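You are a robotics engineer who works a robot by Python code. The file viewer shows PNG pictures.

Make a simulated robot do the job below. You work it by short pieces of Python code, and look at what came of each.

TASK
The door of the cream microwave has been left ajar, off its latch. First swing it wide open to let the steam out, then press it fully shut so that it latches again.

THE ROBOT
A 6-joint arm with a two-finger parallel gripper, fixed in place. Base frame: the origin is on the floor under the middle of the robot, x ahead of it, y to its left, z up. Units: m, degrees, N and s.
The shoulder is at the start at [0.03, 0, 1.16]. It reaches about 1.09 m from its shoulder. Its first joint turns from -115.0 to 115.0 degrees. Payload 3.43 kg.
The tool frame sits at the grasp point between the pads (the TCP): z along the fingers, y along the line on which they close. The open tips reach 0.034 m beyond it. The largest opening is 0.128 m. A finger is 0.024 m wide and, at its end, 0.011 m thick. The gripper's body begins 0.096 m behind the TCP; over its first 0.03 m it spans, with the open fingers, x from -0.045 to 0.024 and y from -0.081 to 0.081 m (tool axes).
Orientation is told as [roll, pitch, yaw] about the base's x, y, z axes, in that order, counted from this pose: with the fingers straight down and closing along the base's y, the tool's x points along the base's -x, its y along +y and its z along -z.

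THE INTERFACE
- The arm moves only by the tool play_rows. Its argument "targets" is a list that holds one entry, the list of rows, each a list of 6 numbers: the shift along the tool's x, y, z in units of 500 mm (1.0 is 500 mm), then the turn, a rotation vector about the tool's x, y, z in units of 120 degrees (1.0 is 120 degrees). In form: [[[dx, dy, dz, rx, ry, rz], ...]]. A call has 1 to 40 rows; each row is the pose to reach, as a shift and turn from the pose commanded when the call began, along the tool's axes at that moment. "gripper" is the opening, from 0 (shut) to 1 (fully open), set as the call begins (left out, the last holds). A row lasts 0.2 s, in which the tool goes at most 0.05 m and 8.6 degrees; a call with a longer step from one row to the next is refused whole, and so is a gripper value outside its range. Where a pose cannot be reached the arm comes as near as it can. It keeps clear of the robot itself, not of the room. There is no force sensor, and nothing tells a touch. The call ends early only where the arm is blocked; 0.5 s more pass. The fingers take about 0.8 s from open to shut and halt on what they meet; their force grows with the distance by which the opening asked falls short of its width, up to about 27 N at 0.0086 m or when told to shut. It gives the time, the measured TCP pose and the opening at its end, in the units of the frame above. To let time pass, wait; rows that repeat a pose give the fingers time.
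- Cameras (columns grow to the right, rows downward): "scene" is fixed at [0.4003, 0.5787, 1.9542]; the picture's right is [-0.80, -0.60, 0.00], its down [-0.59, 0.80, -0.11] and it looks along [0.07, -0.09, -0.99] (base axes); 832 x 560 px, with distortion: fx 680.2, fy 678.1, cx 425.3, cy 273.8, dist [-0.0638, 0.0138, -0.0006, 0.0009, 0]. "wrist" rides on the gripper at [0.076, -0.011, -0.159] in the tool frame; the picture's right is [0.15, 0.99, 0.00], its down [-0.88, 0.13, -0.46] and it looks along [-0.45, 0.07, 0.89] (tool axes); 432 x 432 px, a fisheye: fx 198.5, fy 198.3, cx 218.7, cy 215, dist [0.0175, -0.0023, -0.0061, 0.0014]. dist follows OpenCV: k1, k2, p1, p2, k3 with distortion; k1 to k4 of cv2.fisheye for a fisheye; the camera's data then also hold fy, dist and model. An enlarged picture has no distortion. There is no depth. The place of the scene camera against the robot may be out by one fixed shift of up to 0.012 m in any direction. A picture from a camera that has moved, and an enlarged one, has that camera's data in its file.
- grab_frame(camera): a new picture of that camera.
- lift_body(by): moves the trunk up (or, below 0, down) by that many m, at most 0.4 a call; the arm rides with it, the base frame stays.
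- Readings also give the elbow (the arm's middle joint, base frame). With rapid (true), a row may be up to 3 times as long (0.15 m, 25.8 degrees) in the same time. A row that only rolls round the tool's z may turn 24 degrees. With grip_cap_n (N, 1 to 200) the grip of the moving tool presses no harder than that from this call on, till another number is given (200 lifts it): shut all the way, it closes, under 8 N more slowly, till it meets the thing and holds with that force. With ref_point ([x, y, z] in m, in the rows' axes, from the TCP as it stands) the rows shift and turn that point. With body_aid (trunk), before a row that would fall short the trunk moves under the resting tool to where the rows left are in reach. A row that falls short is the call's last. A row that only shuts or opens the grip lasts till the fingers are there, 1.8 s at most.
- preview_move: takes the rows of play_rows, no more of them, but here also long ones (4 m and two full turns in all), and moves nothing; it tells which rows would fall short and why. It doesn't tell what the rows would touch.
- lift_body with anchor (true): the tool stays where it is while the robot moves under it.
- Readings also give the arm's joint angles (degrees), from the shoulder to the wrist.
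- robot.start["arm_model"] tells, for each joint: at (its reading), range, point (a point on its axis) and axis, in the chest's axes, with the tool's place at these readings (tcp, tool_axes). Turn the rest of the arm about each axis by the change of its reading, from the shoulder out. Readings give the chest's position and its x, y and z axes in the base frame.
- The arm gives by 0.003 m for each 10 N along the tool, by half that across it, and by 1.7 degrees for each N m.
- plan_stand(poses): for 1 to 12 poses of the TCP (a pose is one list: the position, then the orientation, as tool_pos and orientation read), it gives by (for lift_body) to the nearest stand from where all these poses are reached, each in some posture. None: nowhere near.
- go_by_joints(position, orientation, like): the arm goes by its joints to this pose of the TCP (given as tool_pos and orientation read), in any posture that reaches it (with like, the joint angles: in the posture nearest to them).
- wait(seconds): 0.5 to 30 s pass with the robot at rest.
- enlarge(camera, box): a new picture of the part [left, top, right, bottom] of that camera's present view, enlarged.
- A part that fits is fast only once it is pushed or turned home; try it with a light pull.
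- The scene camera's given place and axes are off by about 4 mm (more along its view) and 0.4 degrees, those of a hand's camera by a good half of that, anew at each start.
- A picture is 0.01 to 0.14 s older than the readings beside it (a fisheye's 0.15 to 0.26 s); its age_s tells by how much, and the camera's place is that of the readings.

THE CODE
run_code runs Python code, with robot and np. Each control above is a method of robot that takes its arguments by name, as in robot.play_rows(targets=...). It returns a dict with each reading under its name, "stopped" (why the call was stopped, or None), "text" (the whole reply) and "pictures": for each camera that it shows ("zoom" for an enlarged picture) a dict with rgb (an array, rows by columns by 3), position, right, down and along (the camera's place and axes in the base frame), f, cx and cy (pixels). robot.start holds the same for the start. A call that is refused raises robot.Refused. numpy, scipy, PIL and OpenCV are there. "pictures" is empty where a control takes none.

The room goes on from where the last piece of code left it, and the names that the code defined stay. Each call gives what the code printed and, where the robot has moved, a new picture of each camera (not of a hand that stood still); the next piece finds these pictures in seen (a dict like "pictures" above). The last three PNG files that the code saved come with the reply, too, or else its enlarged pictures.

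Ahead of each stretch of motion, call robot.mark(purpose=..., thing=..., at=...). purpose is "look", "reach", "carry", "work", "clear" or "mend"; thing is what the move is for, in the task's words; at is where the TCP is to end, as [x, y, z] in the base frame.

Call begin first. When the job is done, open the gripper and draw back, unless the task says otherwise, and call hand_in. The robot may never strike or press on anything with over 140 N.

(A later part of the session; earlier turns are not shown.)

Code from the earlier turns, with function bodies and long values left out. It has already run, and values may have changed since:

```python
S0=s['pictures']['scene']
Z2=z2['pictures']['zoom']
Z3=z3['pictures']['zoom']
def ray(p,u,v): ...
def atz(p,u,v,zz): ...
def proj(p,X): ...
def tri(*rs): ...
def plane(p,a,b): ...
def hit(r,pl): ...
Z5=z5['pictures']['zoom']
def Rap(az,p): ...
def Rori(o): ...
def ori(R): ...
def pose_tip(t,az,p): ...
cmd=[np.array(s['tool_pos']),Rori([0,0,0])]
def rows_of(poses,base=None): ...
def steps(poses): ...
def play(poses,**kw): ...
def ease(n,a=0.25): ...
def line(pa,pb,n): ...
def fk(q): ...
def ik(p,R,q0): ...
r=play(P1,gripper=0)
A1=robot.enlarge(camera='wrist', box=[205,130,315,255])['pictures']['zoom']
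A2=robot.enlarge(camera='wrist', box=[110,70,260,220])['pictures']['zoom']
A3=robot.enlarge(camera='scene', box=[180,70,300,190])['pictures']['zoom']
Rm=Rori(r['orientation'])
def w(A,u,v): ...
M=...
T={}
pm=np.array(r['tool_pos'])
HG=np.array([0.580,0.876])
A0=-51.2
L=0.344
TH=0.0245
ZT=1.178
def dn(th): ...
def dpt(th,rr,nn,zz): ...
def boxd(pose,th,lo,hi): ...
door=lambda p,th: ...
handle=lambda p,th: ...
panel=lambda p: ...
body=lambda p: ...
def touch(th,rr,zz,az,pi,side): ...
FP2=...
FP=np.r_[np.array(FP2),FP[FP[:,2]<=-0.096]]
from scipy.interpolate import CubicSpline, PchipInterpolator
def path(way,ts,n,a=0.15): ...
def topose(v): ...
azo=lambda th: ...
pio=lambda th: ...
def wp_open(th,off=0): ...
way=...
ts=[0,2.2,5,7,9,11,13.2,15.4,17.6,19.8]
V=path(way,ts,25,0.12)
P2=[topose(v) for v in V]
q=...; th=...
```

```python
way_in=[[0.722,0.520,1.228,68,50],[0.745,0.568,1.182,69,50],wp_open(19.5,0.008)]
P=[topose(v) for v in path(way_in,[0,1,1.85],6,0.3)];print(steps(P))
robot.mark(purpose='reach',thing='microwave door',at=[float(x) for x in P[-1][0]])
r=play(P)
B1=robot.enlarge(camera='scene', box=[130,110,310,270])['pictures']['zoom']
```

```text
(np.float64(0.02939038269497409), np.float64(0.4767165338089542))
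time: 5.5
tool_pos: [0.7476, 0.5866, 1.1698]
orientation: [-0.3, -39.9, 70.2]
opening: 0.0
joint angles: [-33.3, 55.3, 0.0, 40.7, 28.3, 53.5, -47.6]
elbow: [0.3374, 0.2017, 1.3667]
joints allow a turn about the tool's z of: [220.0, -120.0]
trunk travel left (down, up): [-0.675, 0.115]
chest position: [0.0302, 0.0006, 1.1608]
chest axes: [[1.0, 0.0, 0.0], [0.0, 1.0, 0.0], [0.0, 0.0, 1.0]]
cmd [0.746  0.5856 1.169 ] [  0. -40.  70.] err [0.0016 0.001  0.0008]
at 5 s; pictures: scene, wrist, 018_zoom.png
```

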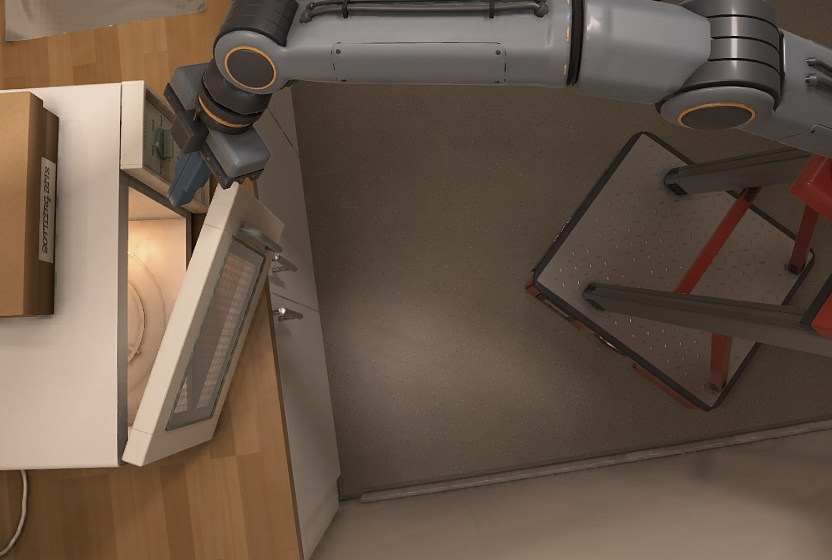

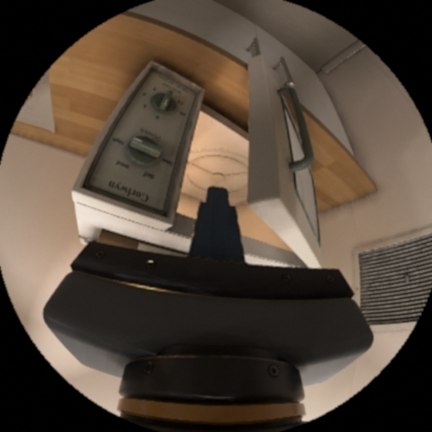

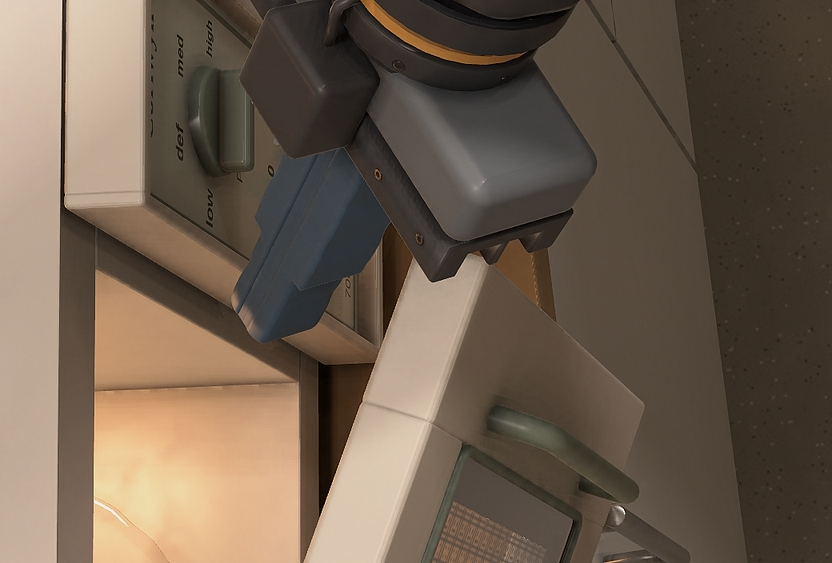

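```python
ths=[24,32,42,53,64,75,86]
way=[wp_open(19.5,0.008)]+[wp_open(t) for t in ths]
P=[topose(v) for v in path(way,[17.8]+ths,19,0.25)];print(steps(P))
robot.mark(purpose='work',thing='microwave door',at=[float(x) for x in P[-1][0]])
r=play(P)
```

```text
(np.float64(0.028820380248156696), np.float64(1.1698686493902786))
time: 9.6
tool_pos: [0.3671, 0.6209, 1.1724]
orientation: [0.0, -33.4, 57.2]
opening: 0.0
joint angles: [-62.6, 19.6, 0.0, 98.3, -6.1, 29.1, 9.7]
elbow: [0.1127, 0.1601, 1.5413]
joints allow a turn about the tool's z of: [160.0, -180.0]
trunk travel left (down, up): [-0.675, 0.115]
chest position: [0.0301, 0.0007, 1.1607]
chest axes: [[1.0, 0.0, 0.0], [0.0, 1.0, -0.0002], [0.0, 0.0002, 1.0]]
cmd [0.3661 0.6211 1.1714] [ -0.     -33.3913  57.15  ] err [ 0.001  -0.0002  0.001 ]
at 10 s; pictures: scene, wrist
```

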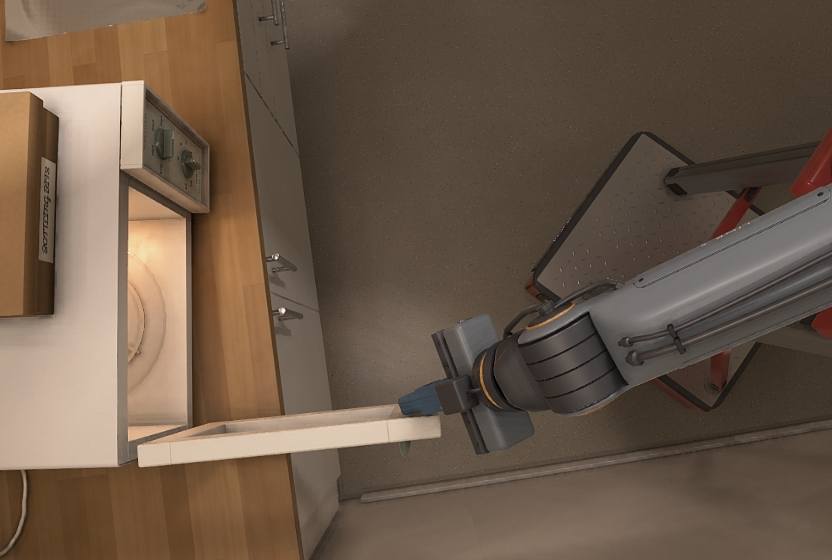

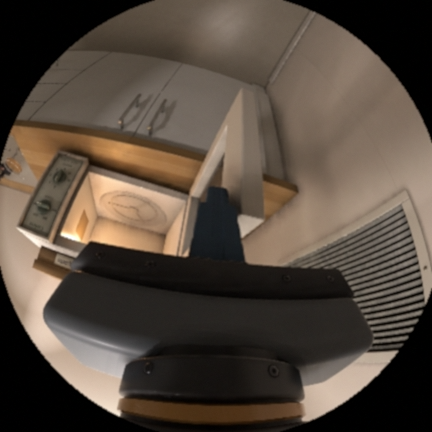

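```python
C1=robot.enlarge(camera='scene', box=[100,370,460,500])['pictures']['zoom']
C2=robot.enlarge(camera='scene', box=[370,370,480,470])['pictures']['zoom']
C3=robot.enlarge(camera='scene', box=[105,400,235,480])['pictures']['zoom']
a=atz(S0,139,467,ZT);b=atz(S0,440,437,ZT);print(a,b,A0-np.degrees(np.arctan2(*(b-a)[1::-1])))
```

```text
[0.5816 0.8778 1.178 ] [0.3299 0.6457 1.178 ] 86.11253396086828
at 10 s; pictures: 022_zoom.png, 023_zoom.png, 024_zoom.png
```

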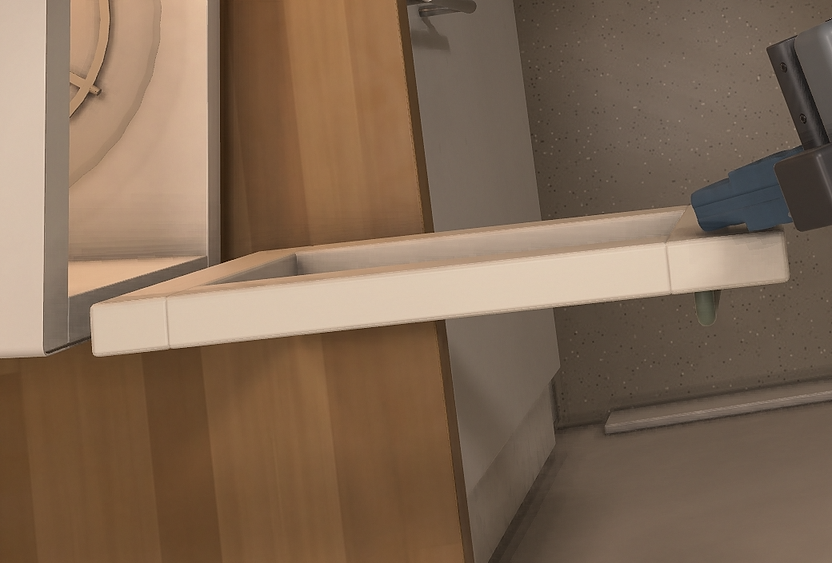

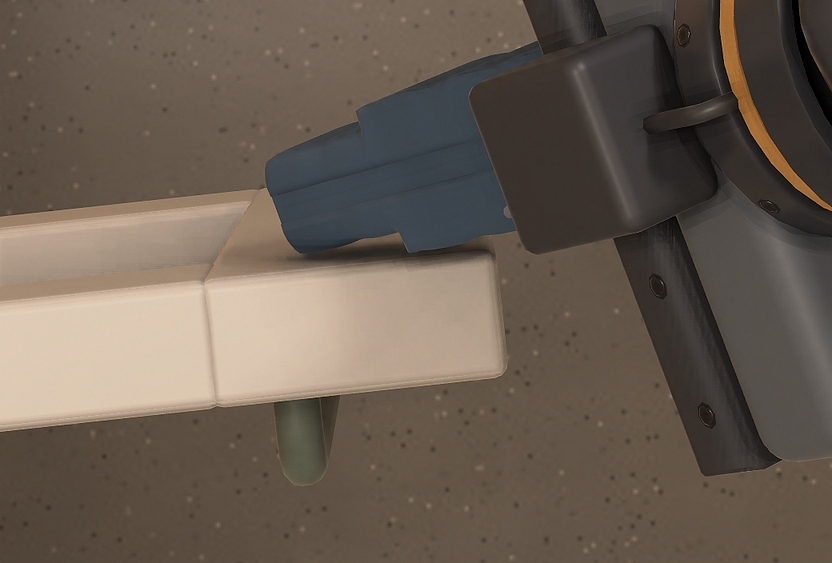

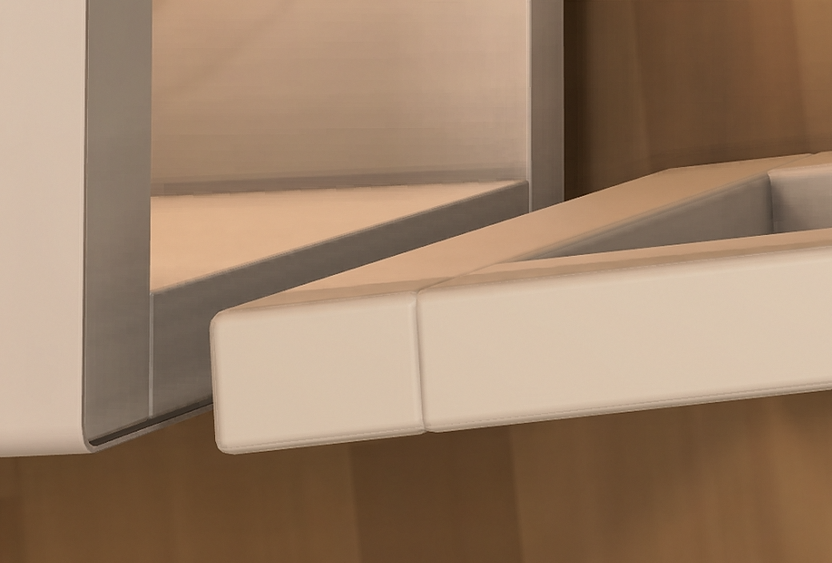

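```python
ths=[86,89,92]
P=[topose(v) for v in path([wp_open(t) for t in ths],ths,4,0.4)];print(steps(P))
robot.mark(purpose='work',thing='microwave door',at=[float(x) for x in P[-1][0]])
r=play(P)
C2=robot.enlarge(camera='scene', box=[370,400,480,500])['pictures']['zoom']
C3=robot.enlarge(camera='scene', box=[105,400,235,480])['pictures']['zoom']
```

```text
(np.float64(0.012409940593134905), np.float64(0.5508620199046536))
time: 10.7
tool_pos: [0.3433, 0.6442, 1.1732]
orientation: [0.1, -32.8, 56.2]
opening: 0.0
joint angles: [-66.0, 21.0, 0.0, 95.9, -10.4, 31.0, 17.3]
elbow: [0.1039, 0.1753, 1.5393]
joints allow a turn about the tool's z of: [150.0, -190.0]
trunk travel left (down, up): [-0.675, 0.115]
chest position: [0.0301, 0.0007, 1.1607]
chest axes: [[1.0, 0.0, 0.0], [0.0, 1.0, -0.0001], [0.0, 0.0001, 1.0]]
cmd [0.3423 0.6438 1.1716] [  0.    -32.795  55.8  ] err [0.001  0.0004 0.0016]
at 11 s; pictures: scene, wrist, 026_zoom.png, 027_zoom.png
```

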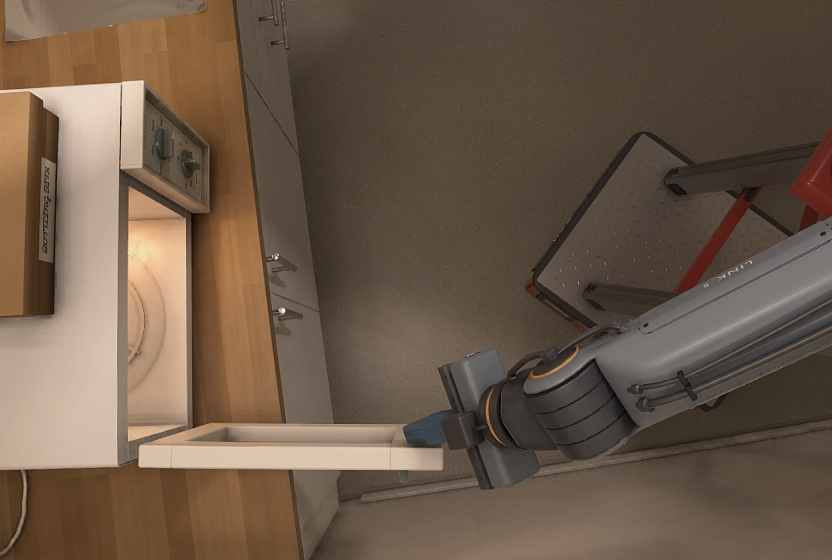

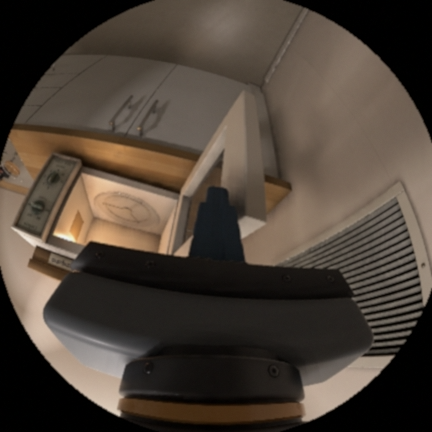

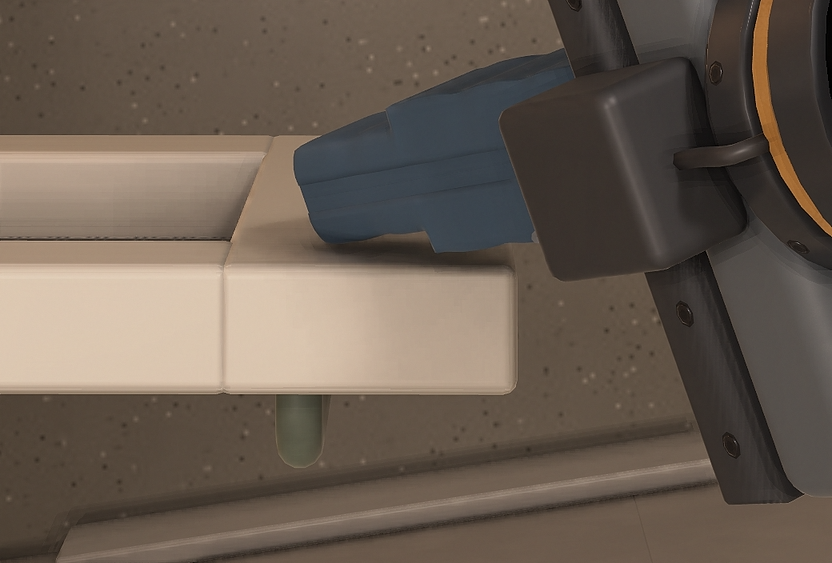

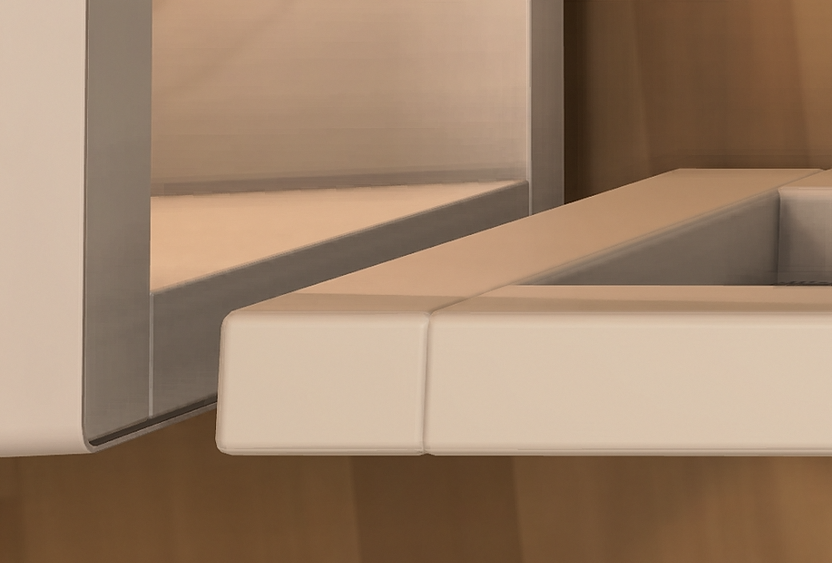

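```python
a=atz(C3,216,455,ZT);b=atz(C2,517,393,ZT);TO=A0-np.degrees(np.arctan2(*(b-a)[1::-1]));print(a,b,TO)
azc=lambda th:np.interp(th,[0,50,92],[39,46,48]); pic=lambda th:np.interp(th,[0,30,60,92],[40,48,54,56])
zc=lambda th:np.interp(th,[0,40,92],[1.152,1.150,1.147])
def wp_close(th,off=0):
    n_=touch(th,0.314,zc(th),azc(th),pic(th),1);return np.r_[dpt(th,0.314,n_+off,zc(th)),azc(th),pic(th)]
hop=[wp_open(92),np.r_[dpt(TO,0.338,-0.047,1.178),55,57],np.r_[dpt(TO,0.355,-0.015,1.203),53,57],np.r_[dpt(TO,0.345,0.034,1.190),50,56.5],wp_close(TO,0.012)]
VH=path(hop,[0,1,2,3.1,4.2],10,0.25);PH=[topose(v) for v in VH];print(steps(PH))
q=np.array(r['joint angles'])
for v,p in zip(VH,PH):
    q,e=ik(*p,q);print(np.round(v,3),round(door(p,TO),3),round(handle(p,TO),3),np.round(q))
ths=[86,75,64,53,42,31,20,12,6,3]
way=[hop[-1]]+[wp_close(t) for t in ths]+[wp_close(0,-0.004)]
ts=[-TO-2.2]+[-t for t in ths]+[0.7]
cs=PchipInterpolator(ts,np.array(way))
dth=np.array([1,2,3.2,4.4,5.2,5.5,5.5,5.5,5.5,5.5,5.5,5.5,5.5,5.5,5.2,4.7,4,3.3,2.7,2.1,1.7,1.4,1.1,0.9,0.7,0.5]);tt=ts[0]+np.cumsum(dth)/dth.sum()*(ts[-1]-ts[0])
VC=[cs(t) for t in tt];PC=[topose(v) for v in VC];th=TO
for v,p in zip(VC,PC):
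    while door(p,th)<0 and th>0: th-=0.25
    q,e=ik(*p,q);print(np.round(v,3),round(th,1),round(door(p,th),3),'handle',round(handle(p,th),3),'panel',round(panel(p),3),np.round(q))
print(robot.preview_move(targets=[rows_of(PH+PC)])['text'])
```

```text
[0.5818 0.8786 1.178 ] [0.3053 0.673  1.178 ] 92.16948689183893
(np.float64(0.028808085621402173), np.float64(1.5775826926061078))
[ 0.352  0.655  1.147 55.771 57.174] 0.003 0.04 [-66.  20.   0.  97. -11.  31.  18.]
[ 0.347  0.643  1.161 55.544 57.071] 0.01 0.056 [-66.  18.   0.  98. -11.  32.  18.]
[ 0.337  0.637  1.178 54.992 57.   ] 0.011 0.074 [-67.  16.   0.  99. -12.  34.  20.]
[ 0.319  0.643  1.196 54.029 57.   ] 0.019 0.088 [-69.  15.   0.  97. -14.  36.  24.]
[ 0.302  0.655  1.203 52.758 56.992] 0.025 0.094 [-72.  16.   0.  95. -16.  39.  29.]
[ 0.288  0.679  1.198 51.198 56.756] 0.02 0.085 [-74.  18.   0.  92. -19.  40.  34.]
[ 0.283  0.7    1.188 49.799 56.458] 0.024 0.072 [-75.  21.   0.  90. -22.  40.  39.]
[ 0.291  0.711  1.17  48.74  56.213] 0.025 0.05 [-75.  24.   0.  88. -23.  39.  41.]
[ 0.303  0.716  1.152 48.144 56.046] 0.014 0.029 [-74.  26.   0.  88. -24.  37.  42.]
[ 0.307  0.717  1.147 48.    56.   ] 0.011 0.022 [-74.  26.   0.  88. -24.  37.  42.]
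[ 0.31   0.712  1.147 47.97  55.961] 92.2 0.005 handle 0.022 panel 0.462 [-74.  26.   0.  89. -24.  36.  42.]
[ 0.317  0.702  1.147 47.907 55.878] 91.2 0.0 handle 0.023 panel 0.455 [-73.  25.   0.  91. -24.  36.  41.]
[ 0.329  0.686  1.147 47.794 55.729] 87.9 0.0 handle 0.023 panel 0.444 [-71.  23.   0.  93. -24.  34.  40.]
[ 0.346  0.666  1.147 47.612 55.491] 83.4 0.001 handle 0.023 panel 0.429 [-69.  21.   0.  96. -23.  32.  38.]
[ 0.368  0.644  1.148 47.354 55.153] 78.2 0.0 handle 0.023 panel 0.41 [-66.  20.   0.  98. -22.  31.  35.]
[ 0.393  0.623  1.148 47.083 54.805] 72.7 0.001 handle 0.023 panel 0.389 [-63.  19.   0. 100. -20.  29.  31.]
[ 0.419  0.606  1.148 46.817 54.488] 67.2 0.0 handle 0.023 panel 0.363 [-60.  18.   0. 101. -17.  27.  26.]
[ 0.446  0.592  1.149 46.559 53.985] 61.4 0.001 handle 0.022 panel 0.336 [-57.  18.   0. 101. -14.  26.  22.]
[ 0.475  0.58   1.149 46.316 53.117] 55.7 0.001 handle 0.021 panel 0.309 [-54.  19.   0. 100. -12.  25.  17.]
[ 0.504  0.571  1.149 45.921 52.121] 50.2 0.001 handle 0.02 panel 0.281 [-52.  20.   0.  99.  -9.  23.  13.]
[ 0.534  0.564  1.15  45.245 50.976] 44.7 0.0 handle 0.02 panel 0.253 [-49.  21.   0.  98.  -7.  22.   9.]
[ 0.564  0.563  1.15  44.512 49.857] 38.9 0.001 handle 0.019 panel 0.223 [-47.  23.   0.  95.  -5.  22.   6.]
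[ 0.595  0.563  1.15  43.715 48.766] 33.4 0.001 handle 0.018 panel 0.193 [-45.  26.   0.  92.  -3.  21.   4.]
[ 0.626  0.564  1.151 42.926 47.486] 27.9 0.0 handle 0.018 panel 0.163 [-44.  28.   0.  89.  -1.  21.   2.]
[ 0.655  0.571  1.151 42.187 46.076] 22.7 0.0 handle 0.018 panel 0.133 [-42.  31.   0.  84.  -1.  21.   1.]
[ 0.681  0.578  1.151 41.518 44.8  ] 17.7 0.001 handle 0.018 panel 0.107 [-42.  34.   0.  80.  -0.  21.   0.]
[ 0.703  0.587  1.151 40.95  43.715] 13.7 0.001 handle 0.018 panel 0.084 [-41.  37.   0.  76.  -0.  21.   0.]
[ 0.72   0.595  1.151 40.48  42.82 ] 10.4 0.0 handle 0.018 panel 0.065 [-41.  39.   0.  73.  -1.  21.   1.]
[ 0.734  0.602  1.152 40.096 42.089] 7.7 0.001 handle 0.018 panel 0.051 [-41.  41.   0.  70.  -1.  22.   1.]
[ 0.744  0.608  1.152 39.797 41.519] 5.4 0.001 handle 0.018 panel 0.04 [-41.  43.   0.  67.  -2.  22.   2.]
[ 0.753  0.613  1.152 39.55  41.047] 3.7 0.001 handle 0.018 panel 0.032 [-41.  44.   0.  65.  -2.  22.   2.]
[ 0.759  0.618  1.152 39.364 40.693] 2.4 0.0 handle 0.018 panel 0.026 [-41.  45.   0.  63.  -2.  23.   3.]
[ 0.764  0.622  1.152 39.23  40.438] 1.2 0.001 handle 0.018 panel 0.023 [-41.  46.   0.  61.  -3.  23.   3.]
[ 0.769  0.625  1.152 39.127 40.242] 0.4 0.0 handle 0.018 panel 0.022 [-41.  47.   0.  60.  -3.  24.   3.]
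[ 0.772  0.627  1.152 39.051 40.098] -0.1 -0.001 handle 0.018 panel 0.021 [-41.  48.   0.  58.  -3.  24.   4.]
[ 0.774  0.629  1.152 39.    40.   ] -0.1 -0.004 handle 0.018 panel 0.021 [-41.  48.   0.  58.  -3.  24.   4.]
every row is in reach
at 11 s; pictures: scene, wrist
```

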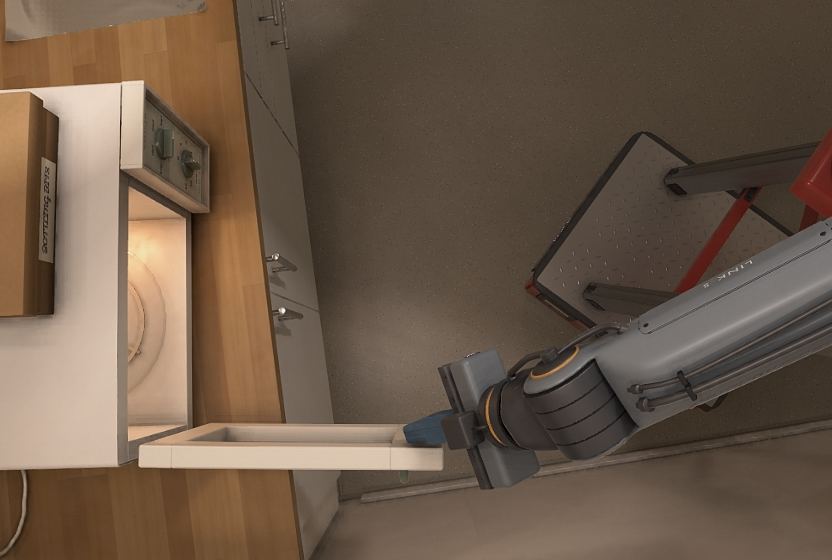

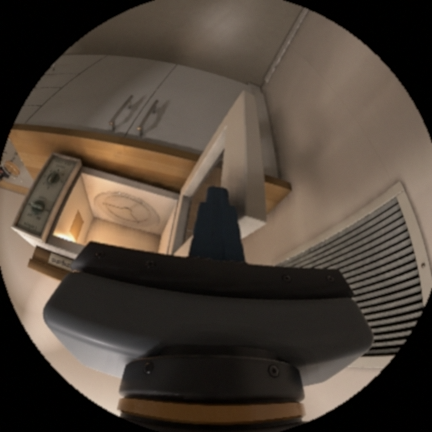

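```python
robot.mark(purpose='reach',thing='microwave door',at=[float(x) for x in PH[-1][0]])
r=play(PH)
robot.wait(seconds=3)
C2=robot.enlarge(camera='scene', box=[370,420,500,530])['pictures']['zoom']
```

```text
time: 13.1
tool_pos: [0.2958, 0.7029, 1.1764]
orientation: [0.0, -34.0, 48.3]
opening: 0.0
joint angles: [-74.0, 26.2, 0.0, 87.9, -23.8, 36.9, 41.1]
elbow: [0.0943, 0.2146, 1.5168]
joints allow a turn about the tool's z of: [130.0, -210.0]
trunk travel left (down, up): [-0.675, 0.115]
chest position: [0.0301, 0.0007, 1.1607]
chest axes: [[1.0, 0.0, 0.0], [0.0, 1.0, -0.0002], [0.0, 0.0002, 1.0]]
cmd [0.2941 0.703  1.1752] [  0. -34.  48.] err [ 0.0017 -0.0001  0.0012]
at 16 s; pictures: scene, wrist, 033_zoom.png
```

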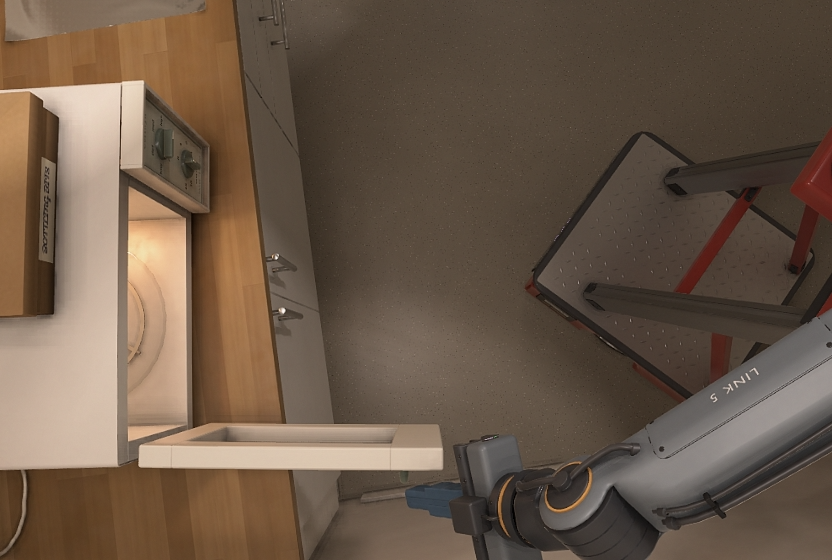

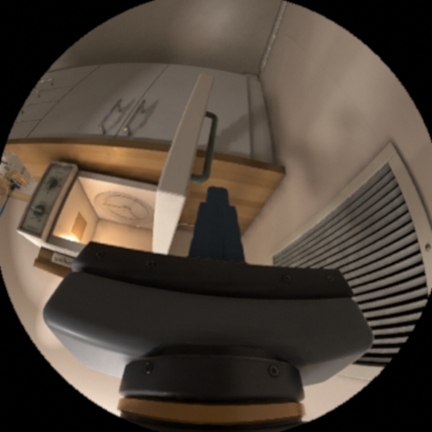

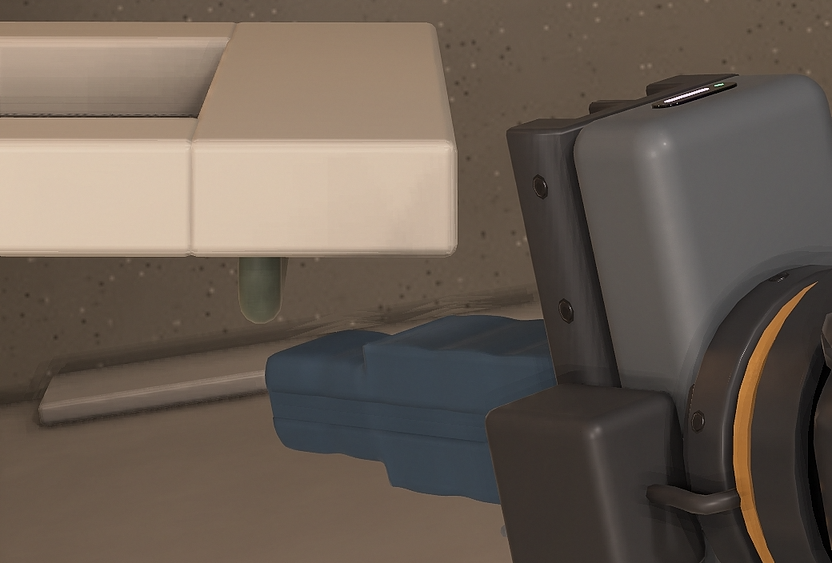

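```python
print(steps(PC))
robot.mark(purpose='work',thing='microwave door',at=[float(x) for x in PC[-1][0]])
r=play(PC)
D1=robot.enlarge(camera='scene', box=[90,130,200,230])['pictures']['zoom']
D2=robot.enlarge(camera='scene', box=[60,70,260,480])['pictures']['zoom']
D3=robot.enlarge(camera='wrist', box=[130,110,290,270])['pictures']['zoom']
```

```text
(np.float64(0.032151493788040914), np.float64(1.5918997256695064))
time: 21.6
tool_pos: [0.7493, 0.6097, 1.1741]
orientation: [-0.3, -49.3, 39.3]
opening: 0.0
joint angles: [-40.6, 47.6, 0.0, 58.3, -2.8, 24.9, 3.4]
elbow: [0.2855, 0.2177, 1.4143]
joints allow a turn about the tool's z of: [170.0, -170.0]
trunk travel left (down, up): [-0.675, 0.115]
chest position: [0.0295, -0.0003, 1.1598]
chest axes: [[1.0, 0.0, 0.0007], [0.0, 1.0, 0.0005], [-0.0007, -0.0005, 1.0]]
cmd [0.7538 0.6127 1.1739] [ -0. -50.  39.] err [-0.0045 -0.003   0.0002]
at 22 s; pictures: scene, wrist, 036_zoom.png, 037_zoom.png, 038_zoom.png
```

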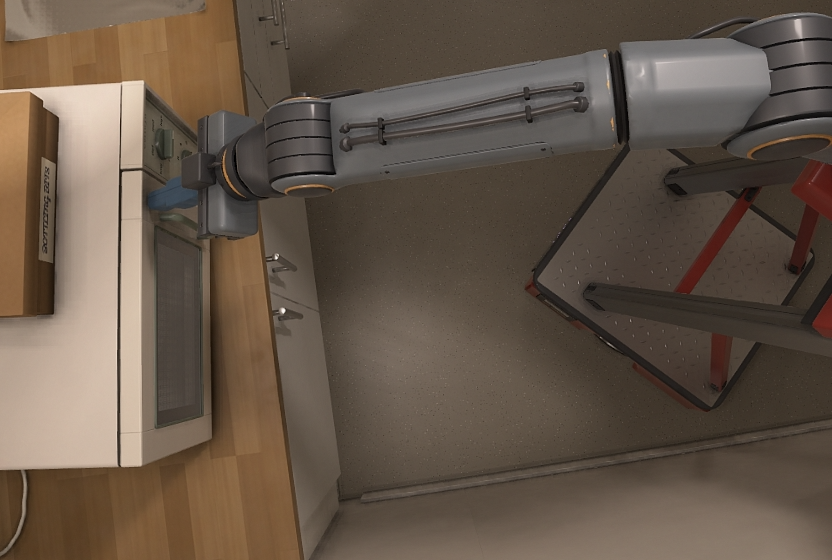

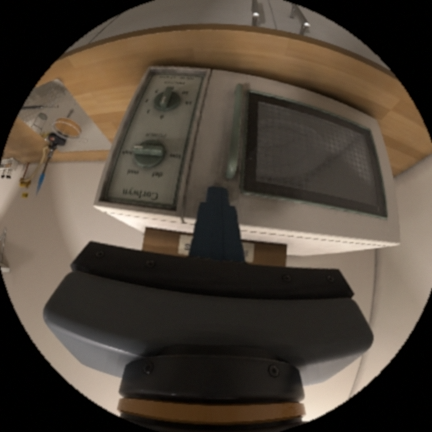

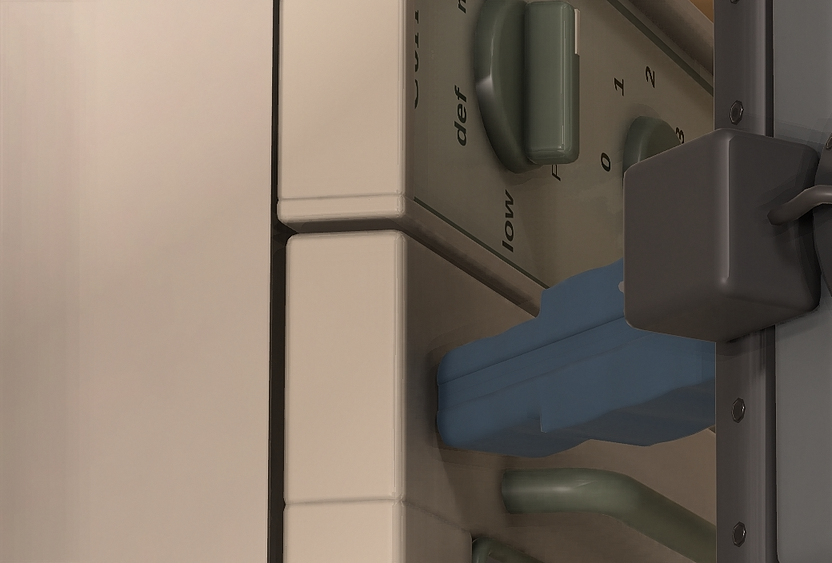

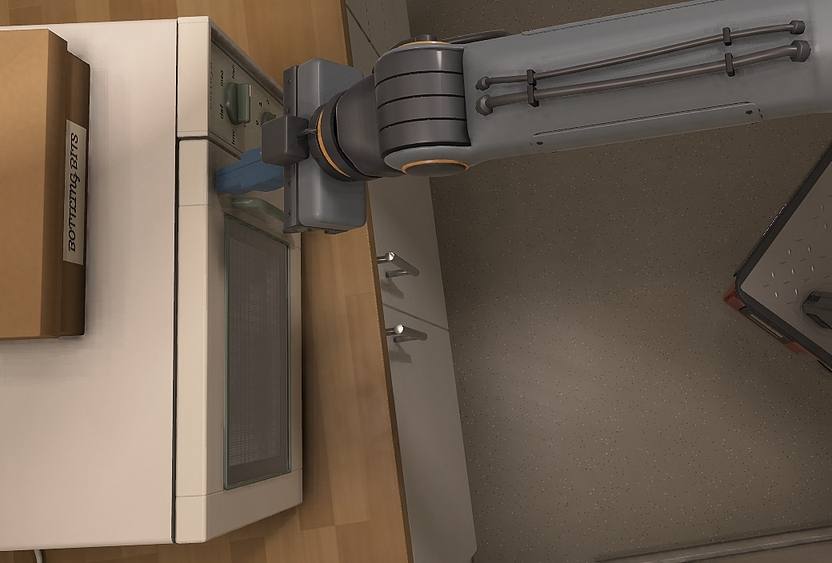

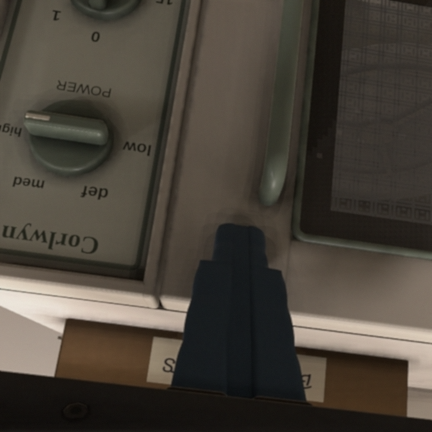

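```python
E1=robot.enlarge(camera='scene', box=[80,140,190,215])['pictures']['zoom']
E2=robot.enlarge(camera='scene', box=[80,405,190,480])['pictures']['zoom']
def gap(E,rows):
    g=E['rgb'].astype(float).mean(2)
    for v in rows:
        l=g[v-3:v+4].mean(0);i=np.argmin(l[200:380])+200;th_=(l[i]+l[i-40])/2
        a=i;b=i
        while l[a]<th_:a-=1
        while l[b]<th_:b+=1
        A=atz(E,a,v,ZT);B=atz(E,b,v,ZT);d,n=dn(0);print(v,'r',round((A[:2]-HG)@d,3),'gap mm',round(1000*np.linalg.norm(A-B),1),'n',round((B[:2]-HG)@n,4))
gap(E1,[60,150,280,400,540]);gap(E2,[30,150,300,400])
```

```text
60 r 0.374 gap mm 1.6 n -0.0278
150 r 0.359 gap mm 1.6 n -0.0277
280 r 0.337 gap mm 3.7 n -0.0256
400 r 0.317 gap mm 3.5 n -0.0257
540 r 0.294 gap mm 3.5 n -0.0255
30 r 0.066 gap mm 3.5 n -0.0244
150 r 0.048 gap mm 3.6 n -0.0243
300 r 0.025 gap mm 3.6 n -0.0241
400 r 0.009 gap mm 3.4 n -0.0242
at 22 s; pictures: 040_zoom.png, 041_zoom.png
```

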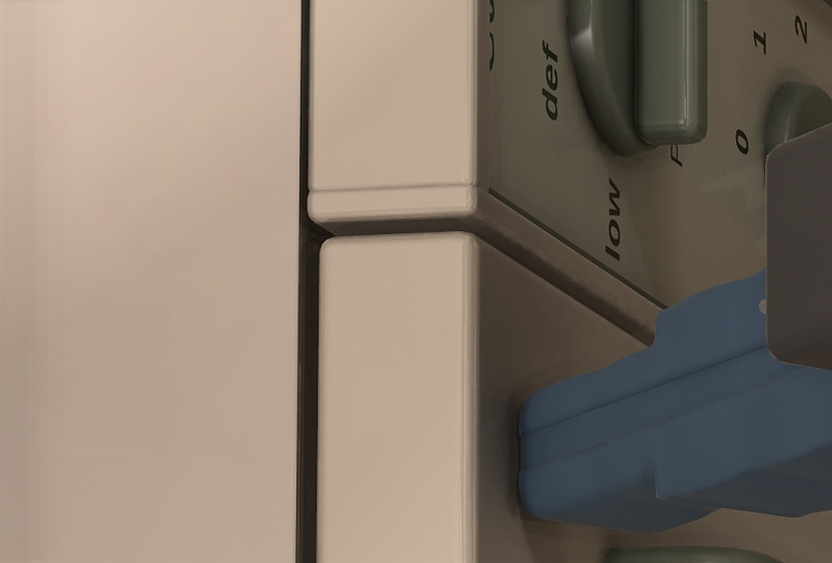

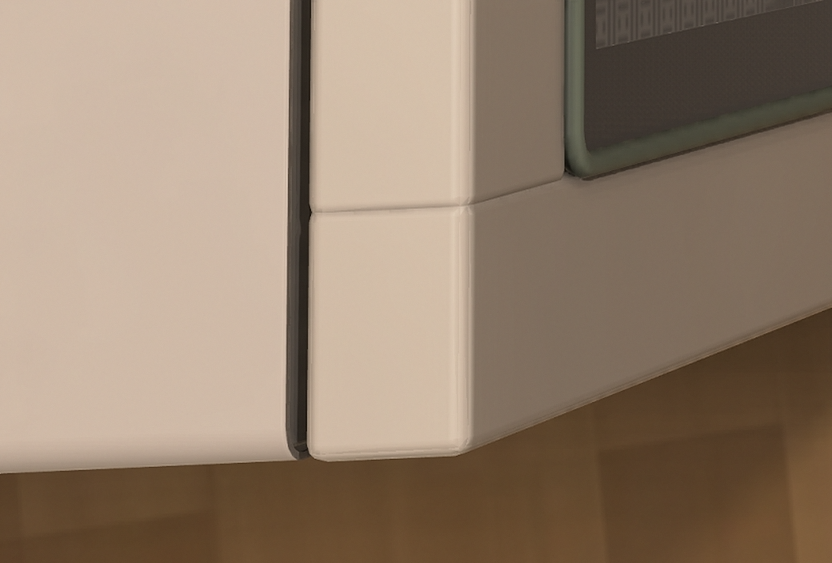

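```python
d,n=dn(0);back=np.r_[n,0]
p1=(cmd[0]+0.04*back+np.array([0,0,0.012]),cmd[1].copy())
p2=(cmd[0]+0.15*back+np.array([0,0,0.07]),Rap(39,48))
robot.mark(purpose='clear',thing='microwave door',at=[float(x) for x in p2[0]])
r=play(line(cmd,p1,3))
r=play(line(cmd,p2,6),gripper=1)
E1=robot.enlarge(camera='scene', box=[80,140,190,215])['pictures']['zoom']
E2=robot.enlarge(camera='scene', box=[80,405,190,480])['pictures']['zoom']
gap(E1,[60,150,280,400,540]);gap(E2,[30,150,300,400])
E3=robot.enlarge(camera='scene', box=[100,60,260,220])['pictures']['zoom']
```

```text
time: 22.6
tool_pos: [0.7232, 0.5879, 1.186]
orientation: [-0.3, -50.0, 39.4]
opening: 0.0
joint angles: [-40.7, 41.1, 0.0, 68.5, -3.8, 20.5, 4.4]
elbow: [0.2604, 0.2007, 1.4514]
joints allow a turn about the tool's z of: [170.0, -170.0]
trunk travel left (down, up): [-0.675, 0.115]
chest position: [0.0299, 0.0006, 1.1589]
chest axes: [[1.0, 0.0, -0.0001], [0.0, 1.0, -0.0002], [0.0001, 0.0002, 1.0]]
cmd [0.7226 0.5876 1.1859] [  0. -50.  39.] err [0.0006 0.0003 0.0001]
time: 24.2
tool_pos: [0.6377, 0.5196, 1.2437]
orientation: [0.2, -41.9, 39.0]
opening: 0.1279
joint angles: [-40.8, 25.7, 0.0, 82.1, -2.0, 30.3, 3.1]
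elbow: [0.1938, 0.1432, 1.5201]
joints allow a turn about the tool's z of: [170.0, -170.0]
trunk travel left (down, up): [-0.675, 0.115]
chest position: [0.0298, 0.0006, 1.1589]
chest axes: [[1.0, 0.0, -0.0001], [0.0, 1.0, -0.0002], [0.0001, 0.0002, 1.0]]
cmd [0.6369 0.5187 1.2439] [  0. -42.  39.] err [ 0.0008  0.0009 -0.0002]
60 r 0.374 gap mm 1.6 n -0.0278
150 r 0.359 gap mm 1.6 n -0.0277
280 r 0.337 gap mm 3.7 n -0.0256
400 r 0.317 gap mm 3.5 n -0.0257
540 r 0.294 gap mm 3.5 n -0.0255
30 r 0.066 gap mm 3.5 n -0.0244
150 r 0.048 gap mm 3.6 n -0.0243
300 r 0.025 gap mm 3.6 n -0.0241
400 r 0.009 gap mm 3.4 n -0.0242
at 24 s; pictures: scene, wrist, 044_zoom.png, 045_zoom.png, 046_zoom.png
```

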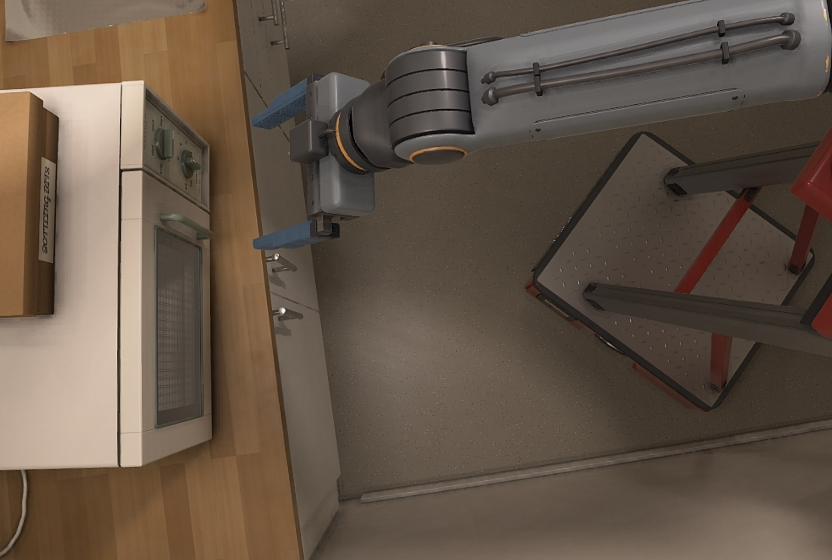

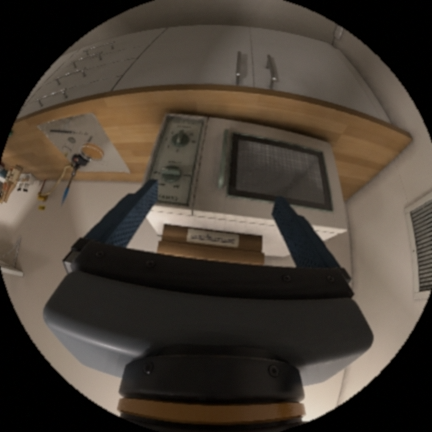

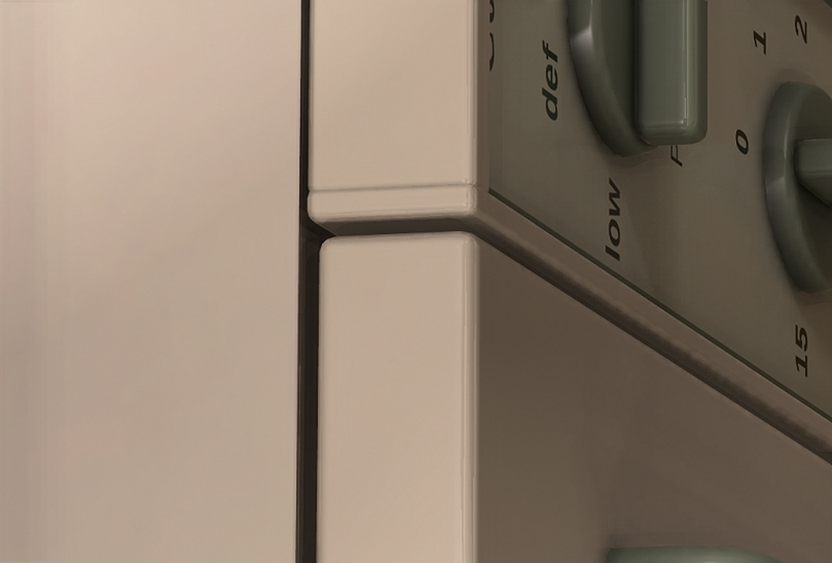

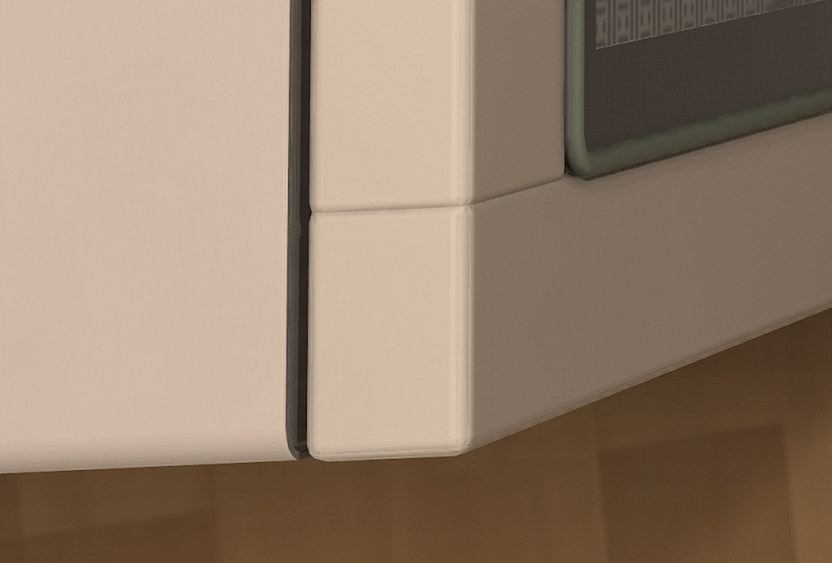

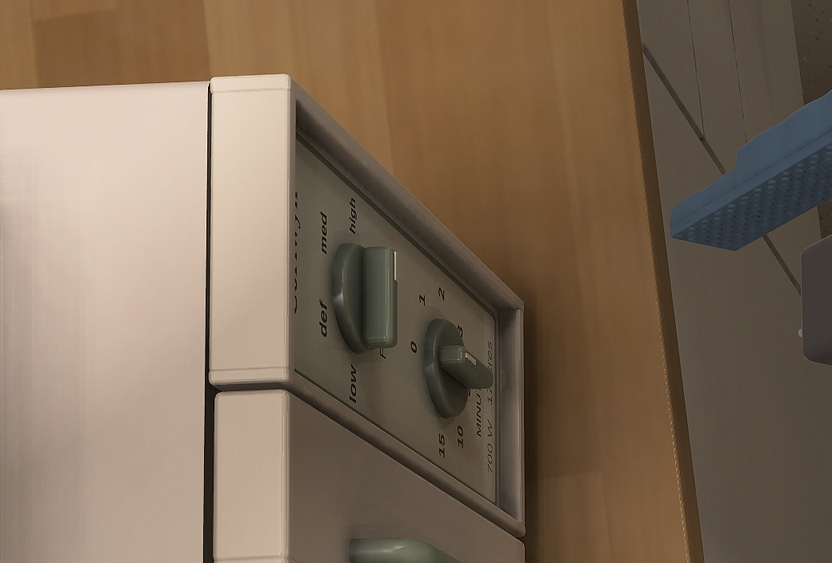

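Request:
hand_in()

```text
Handed in.
```

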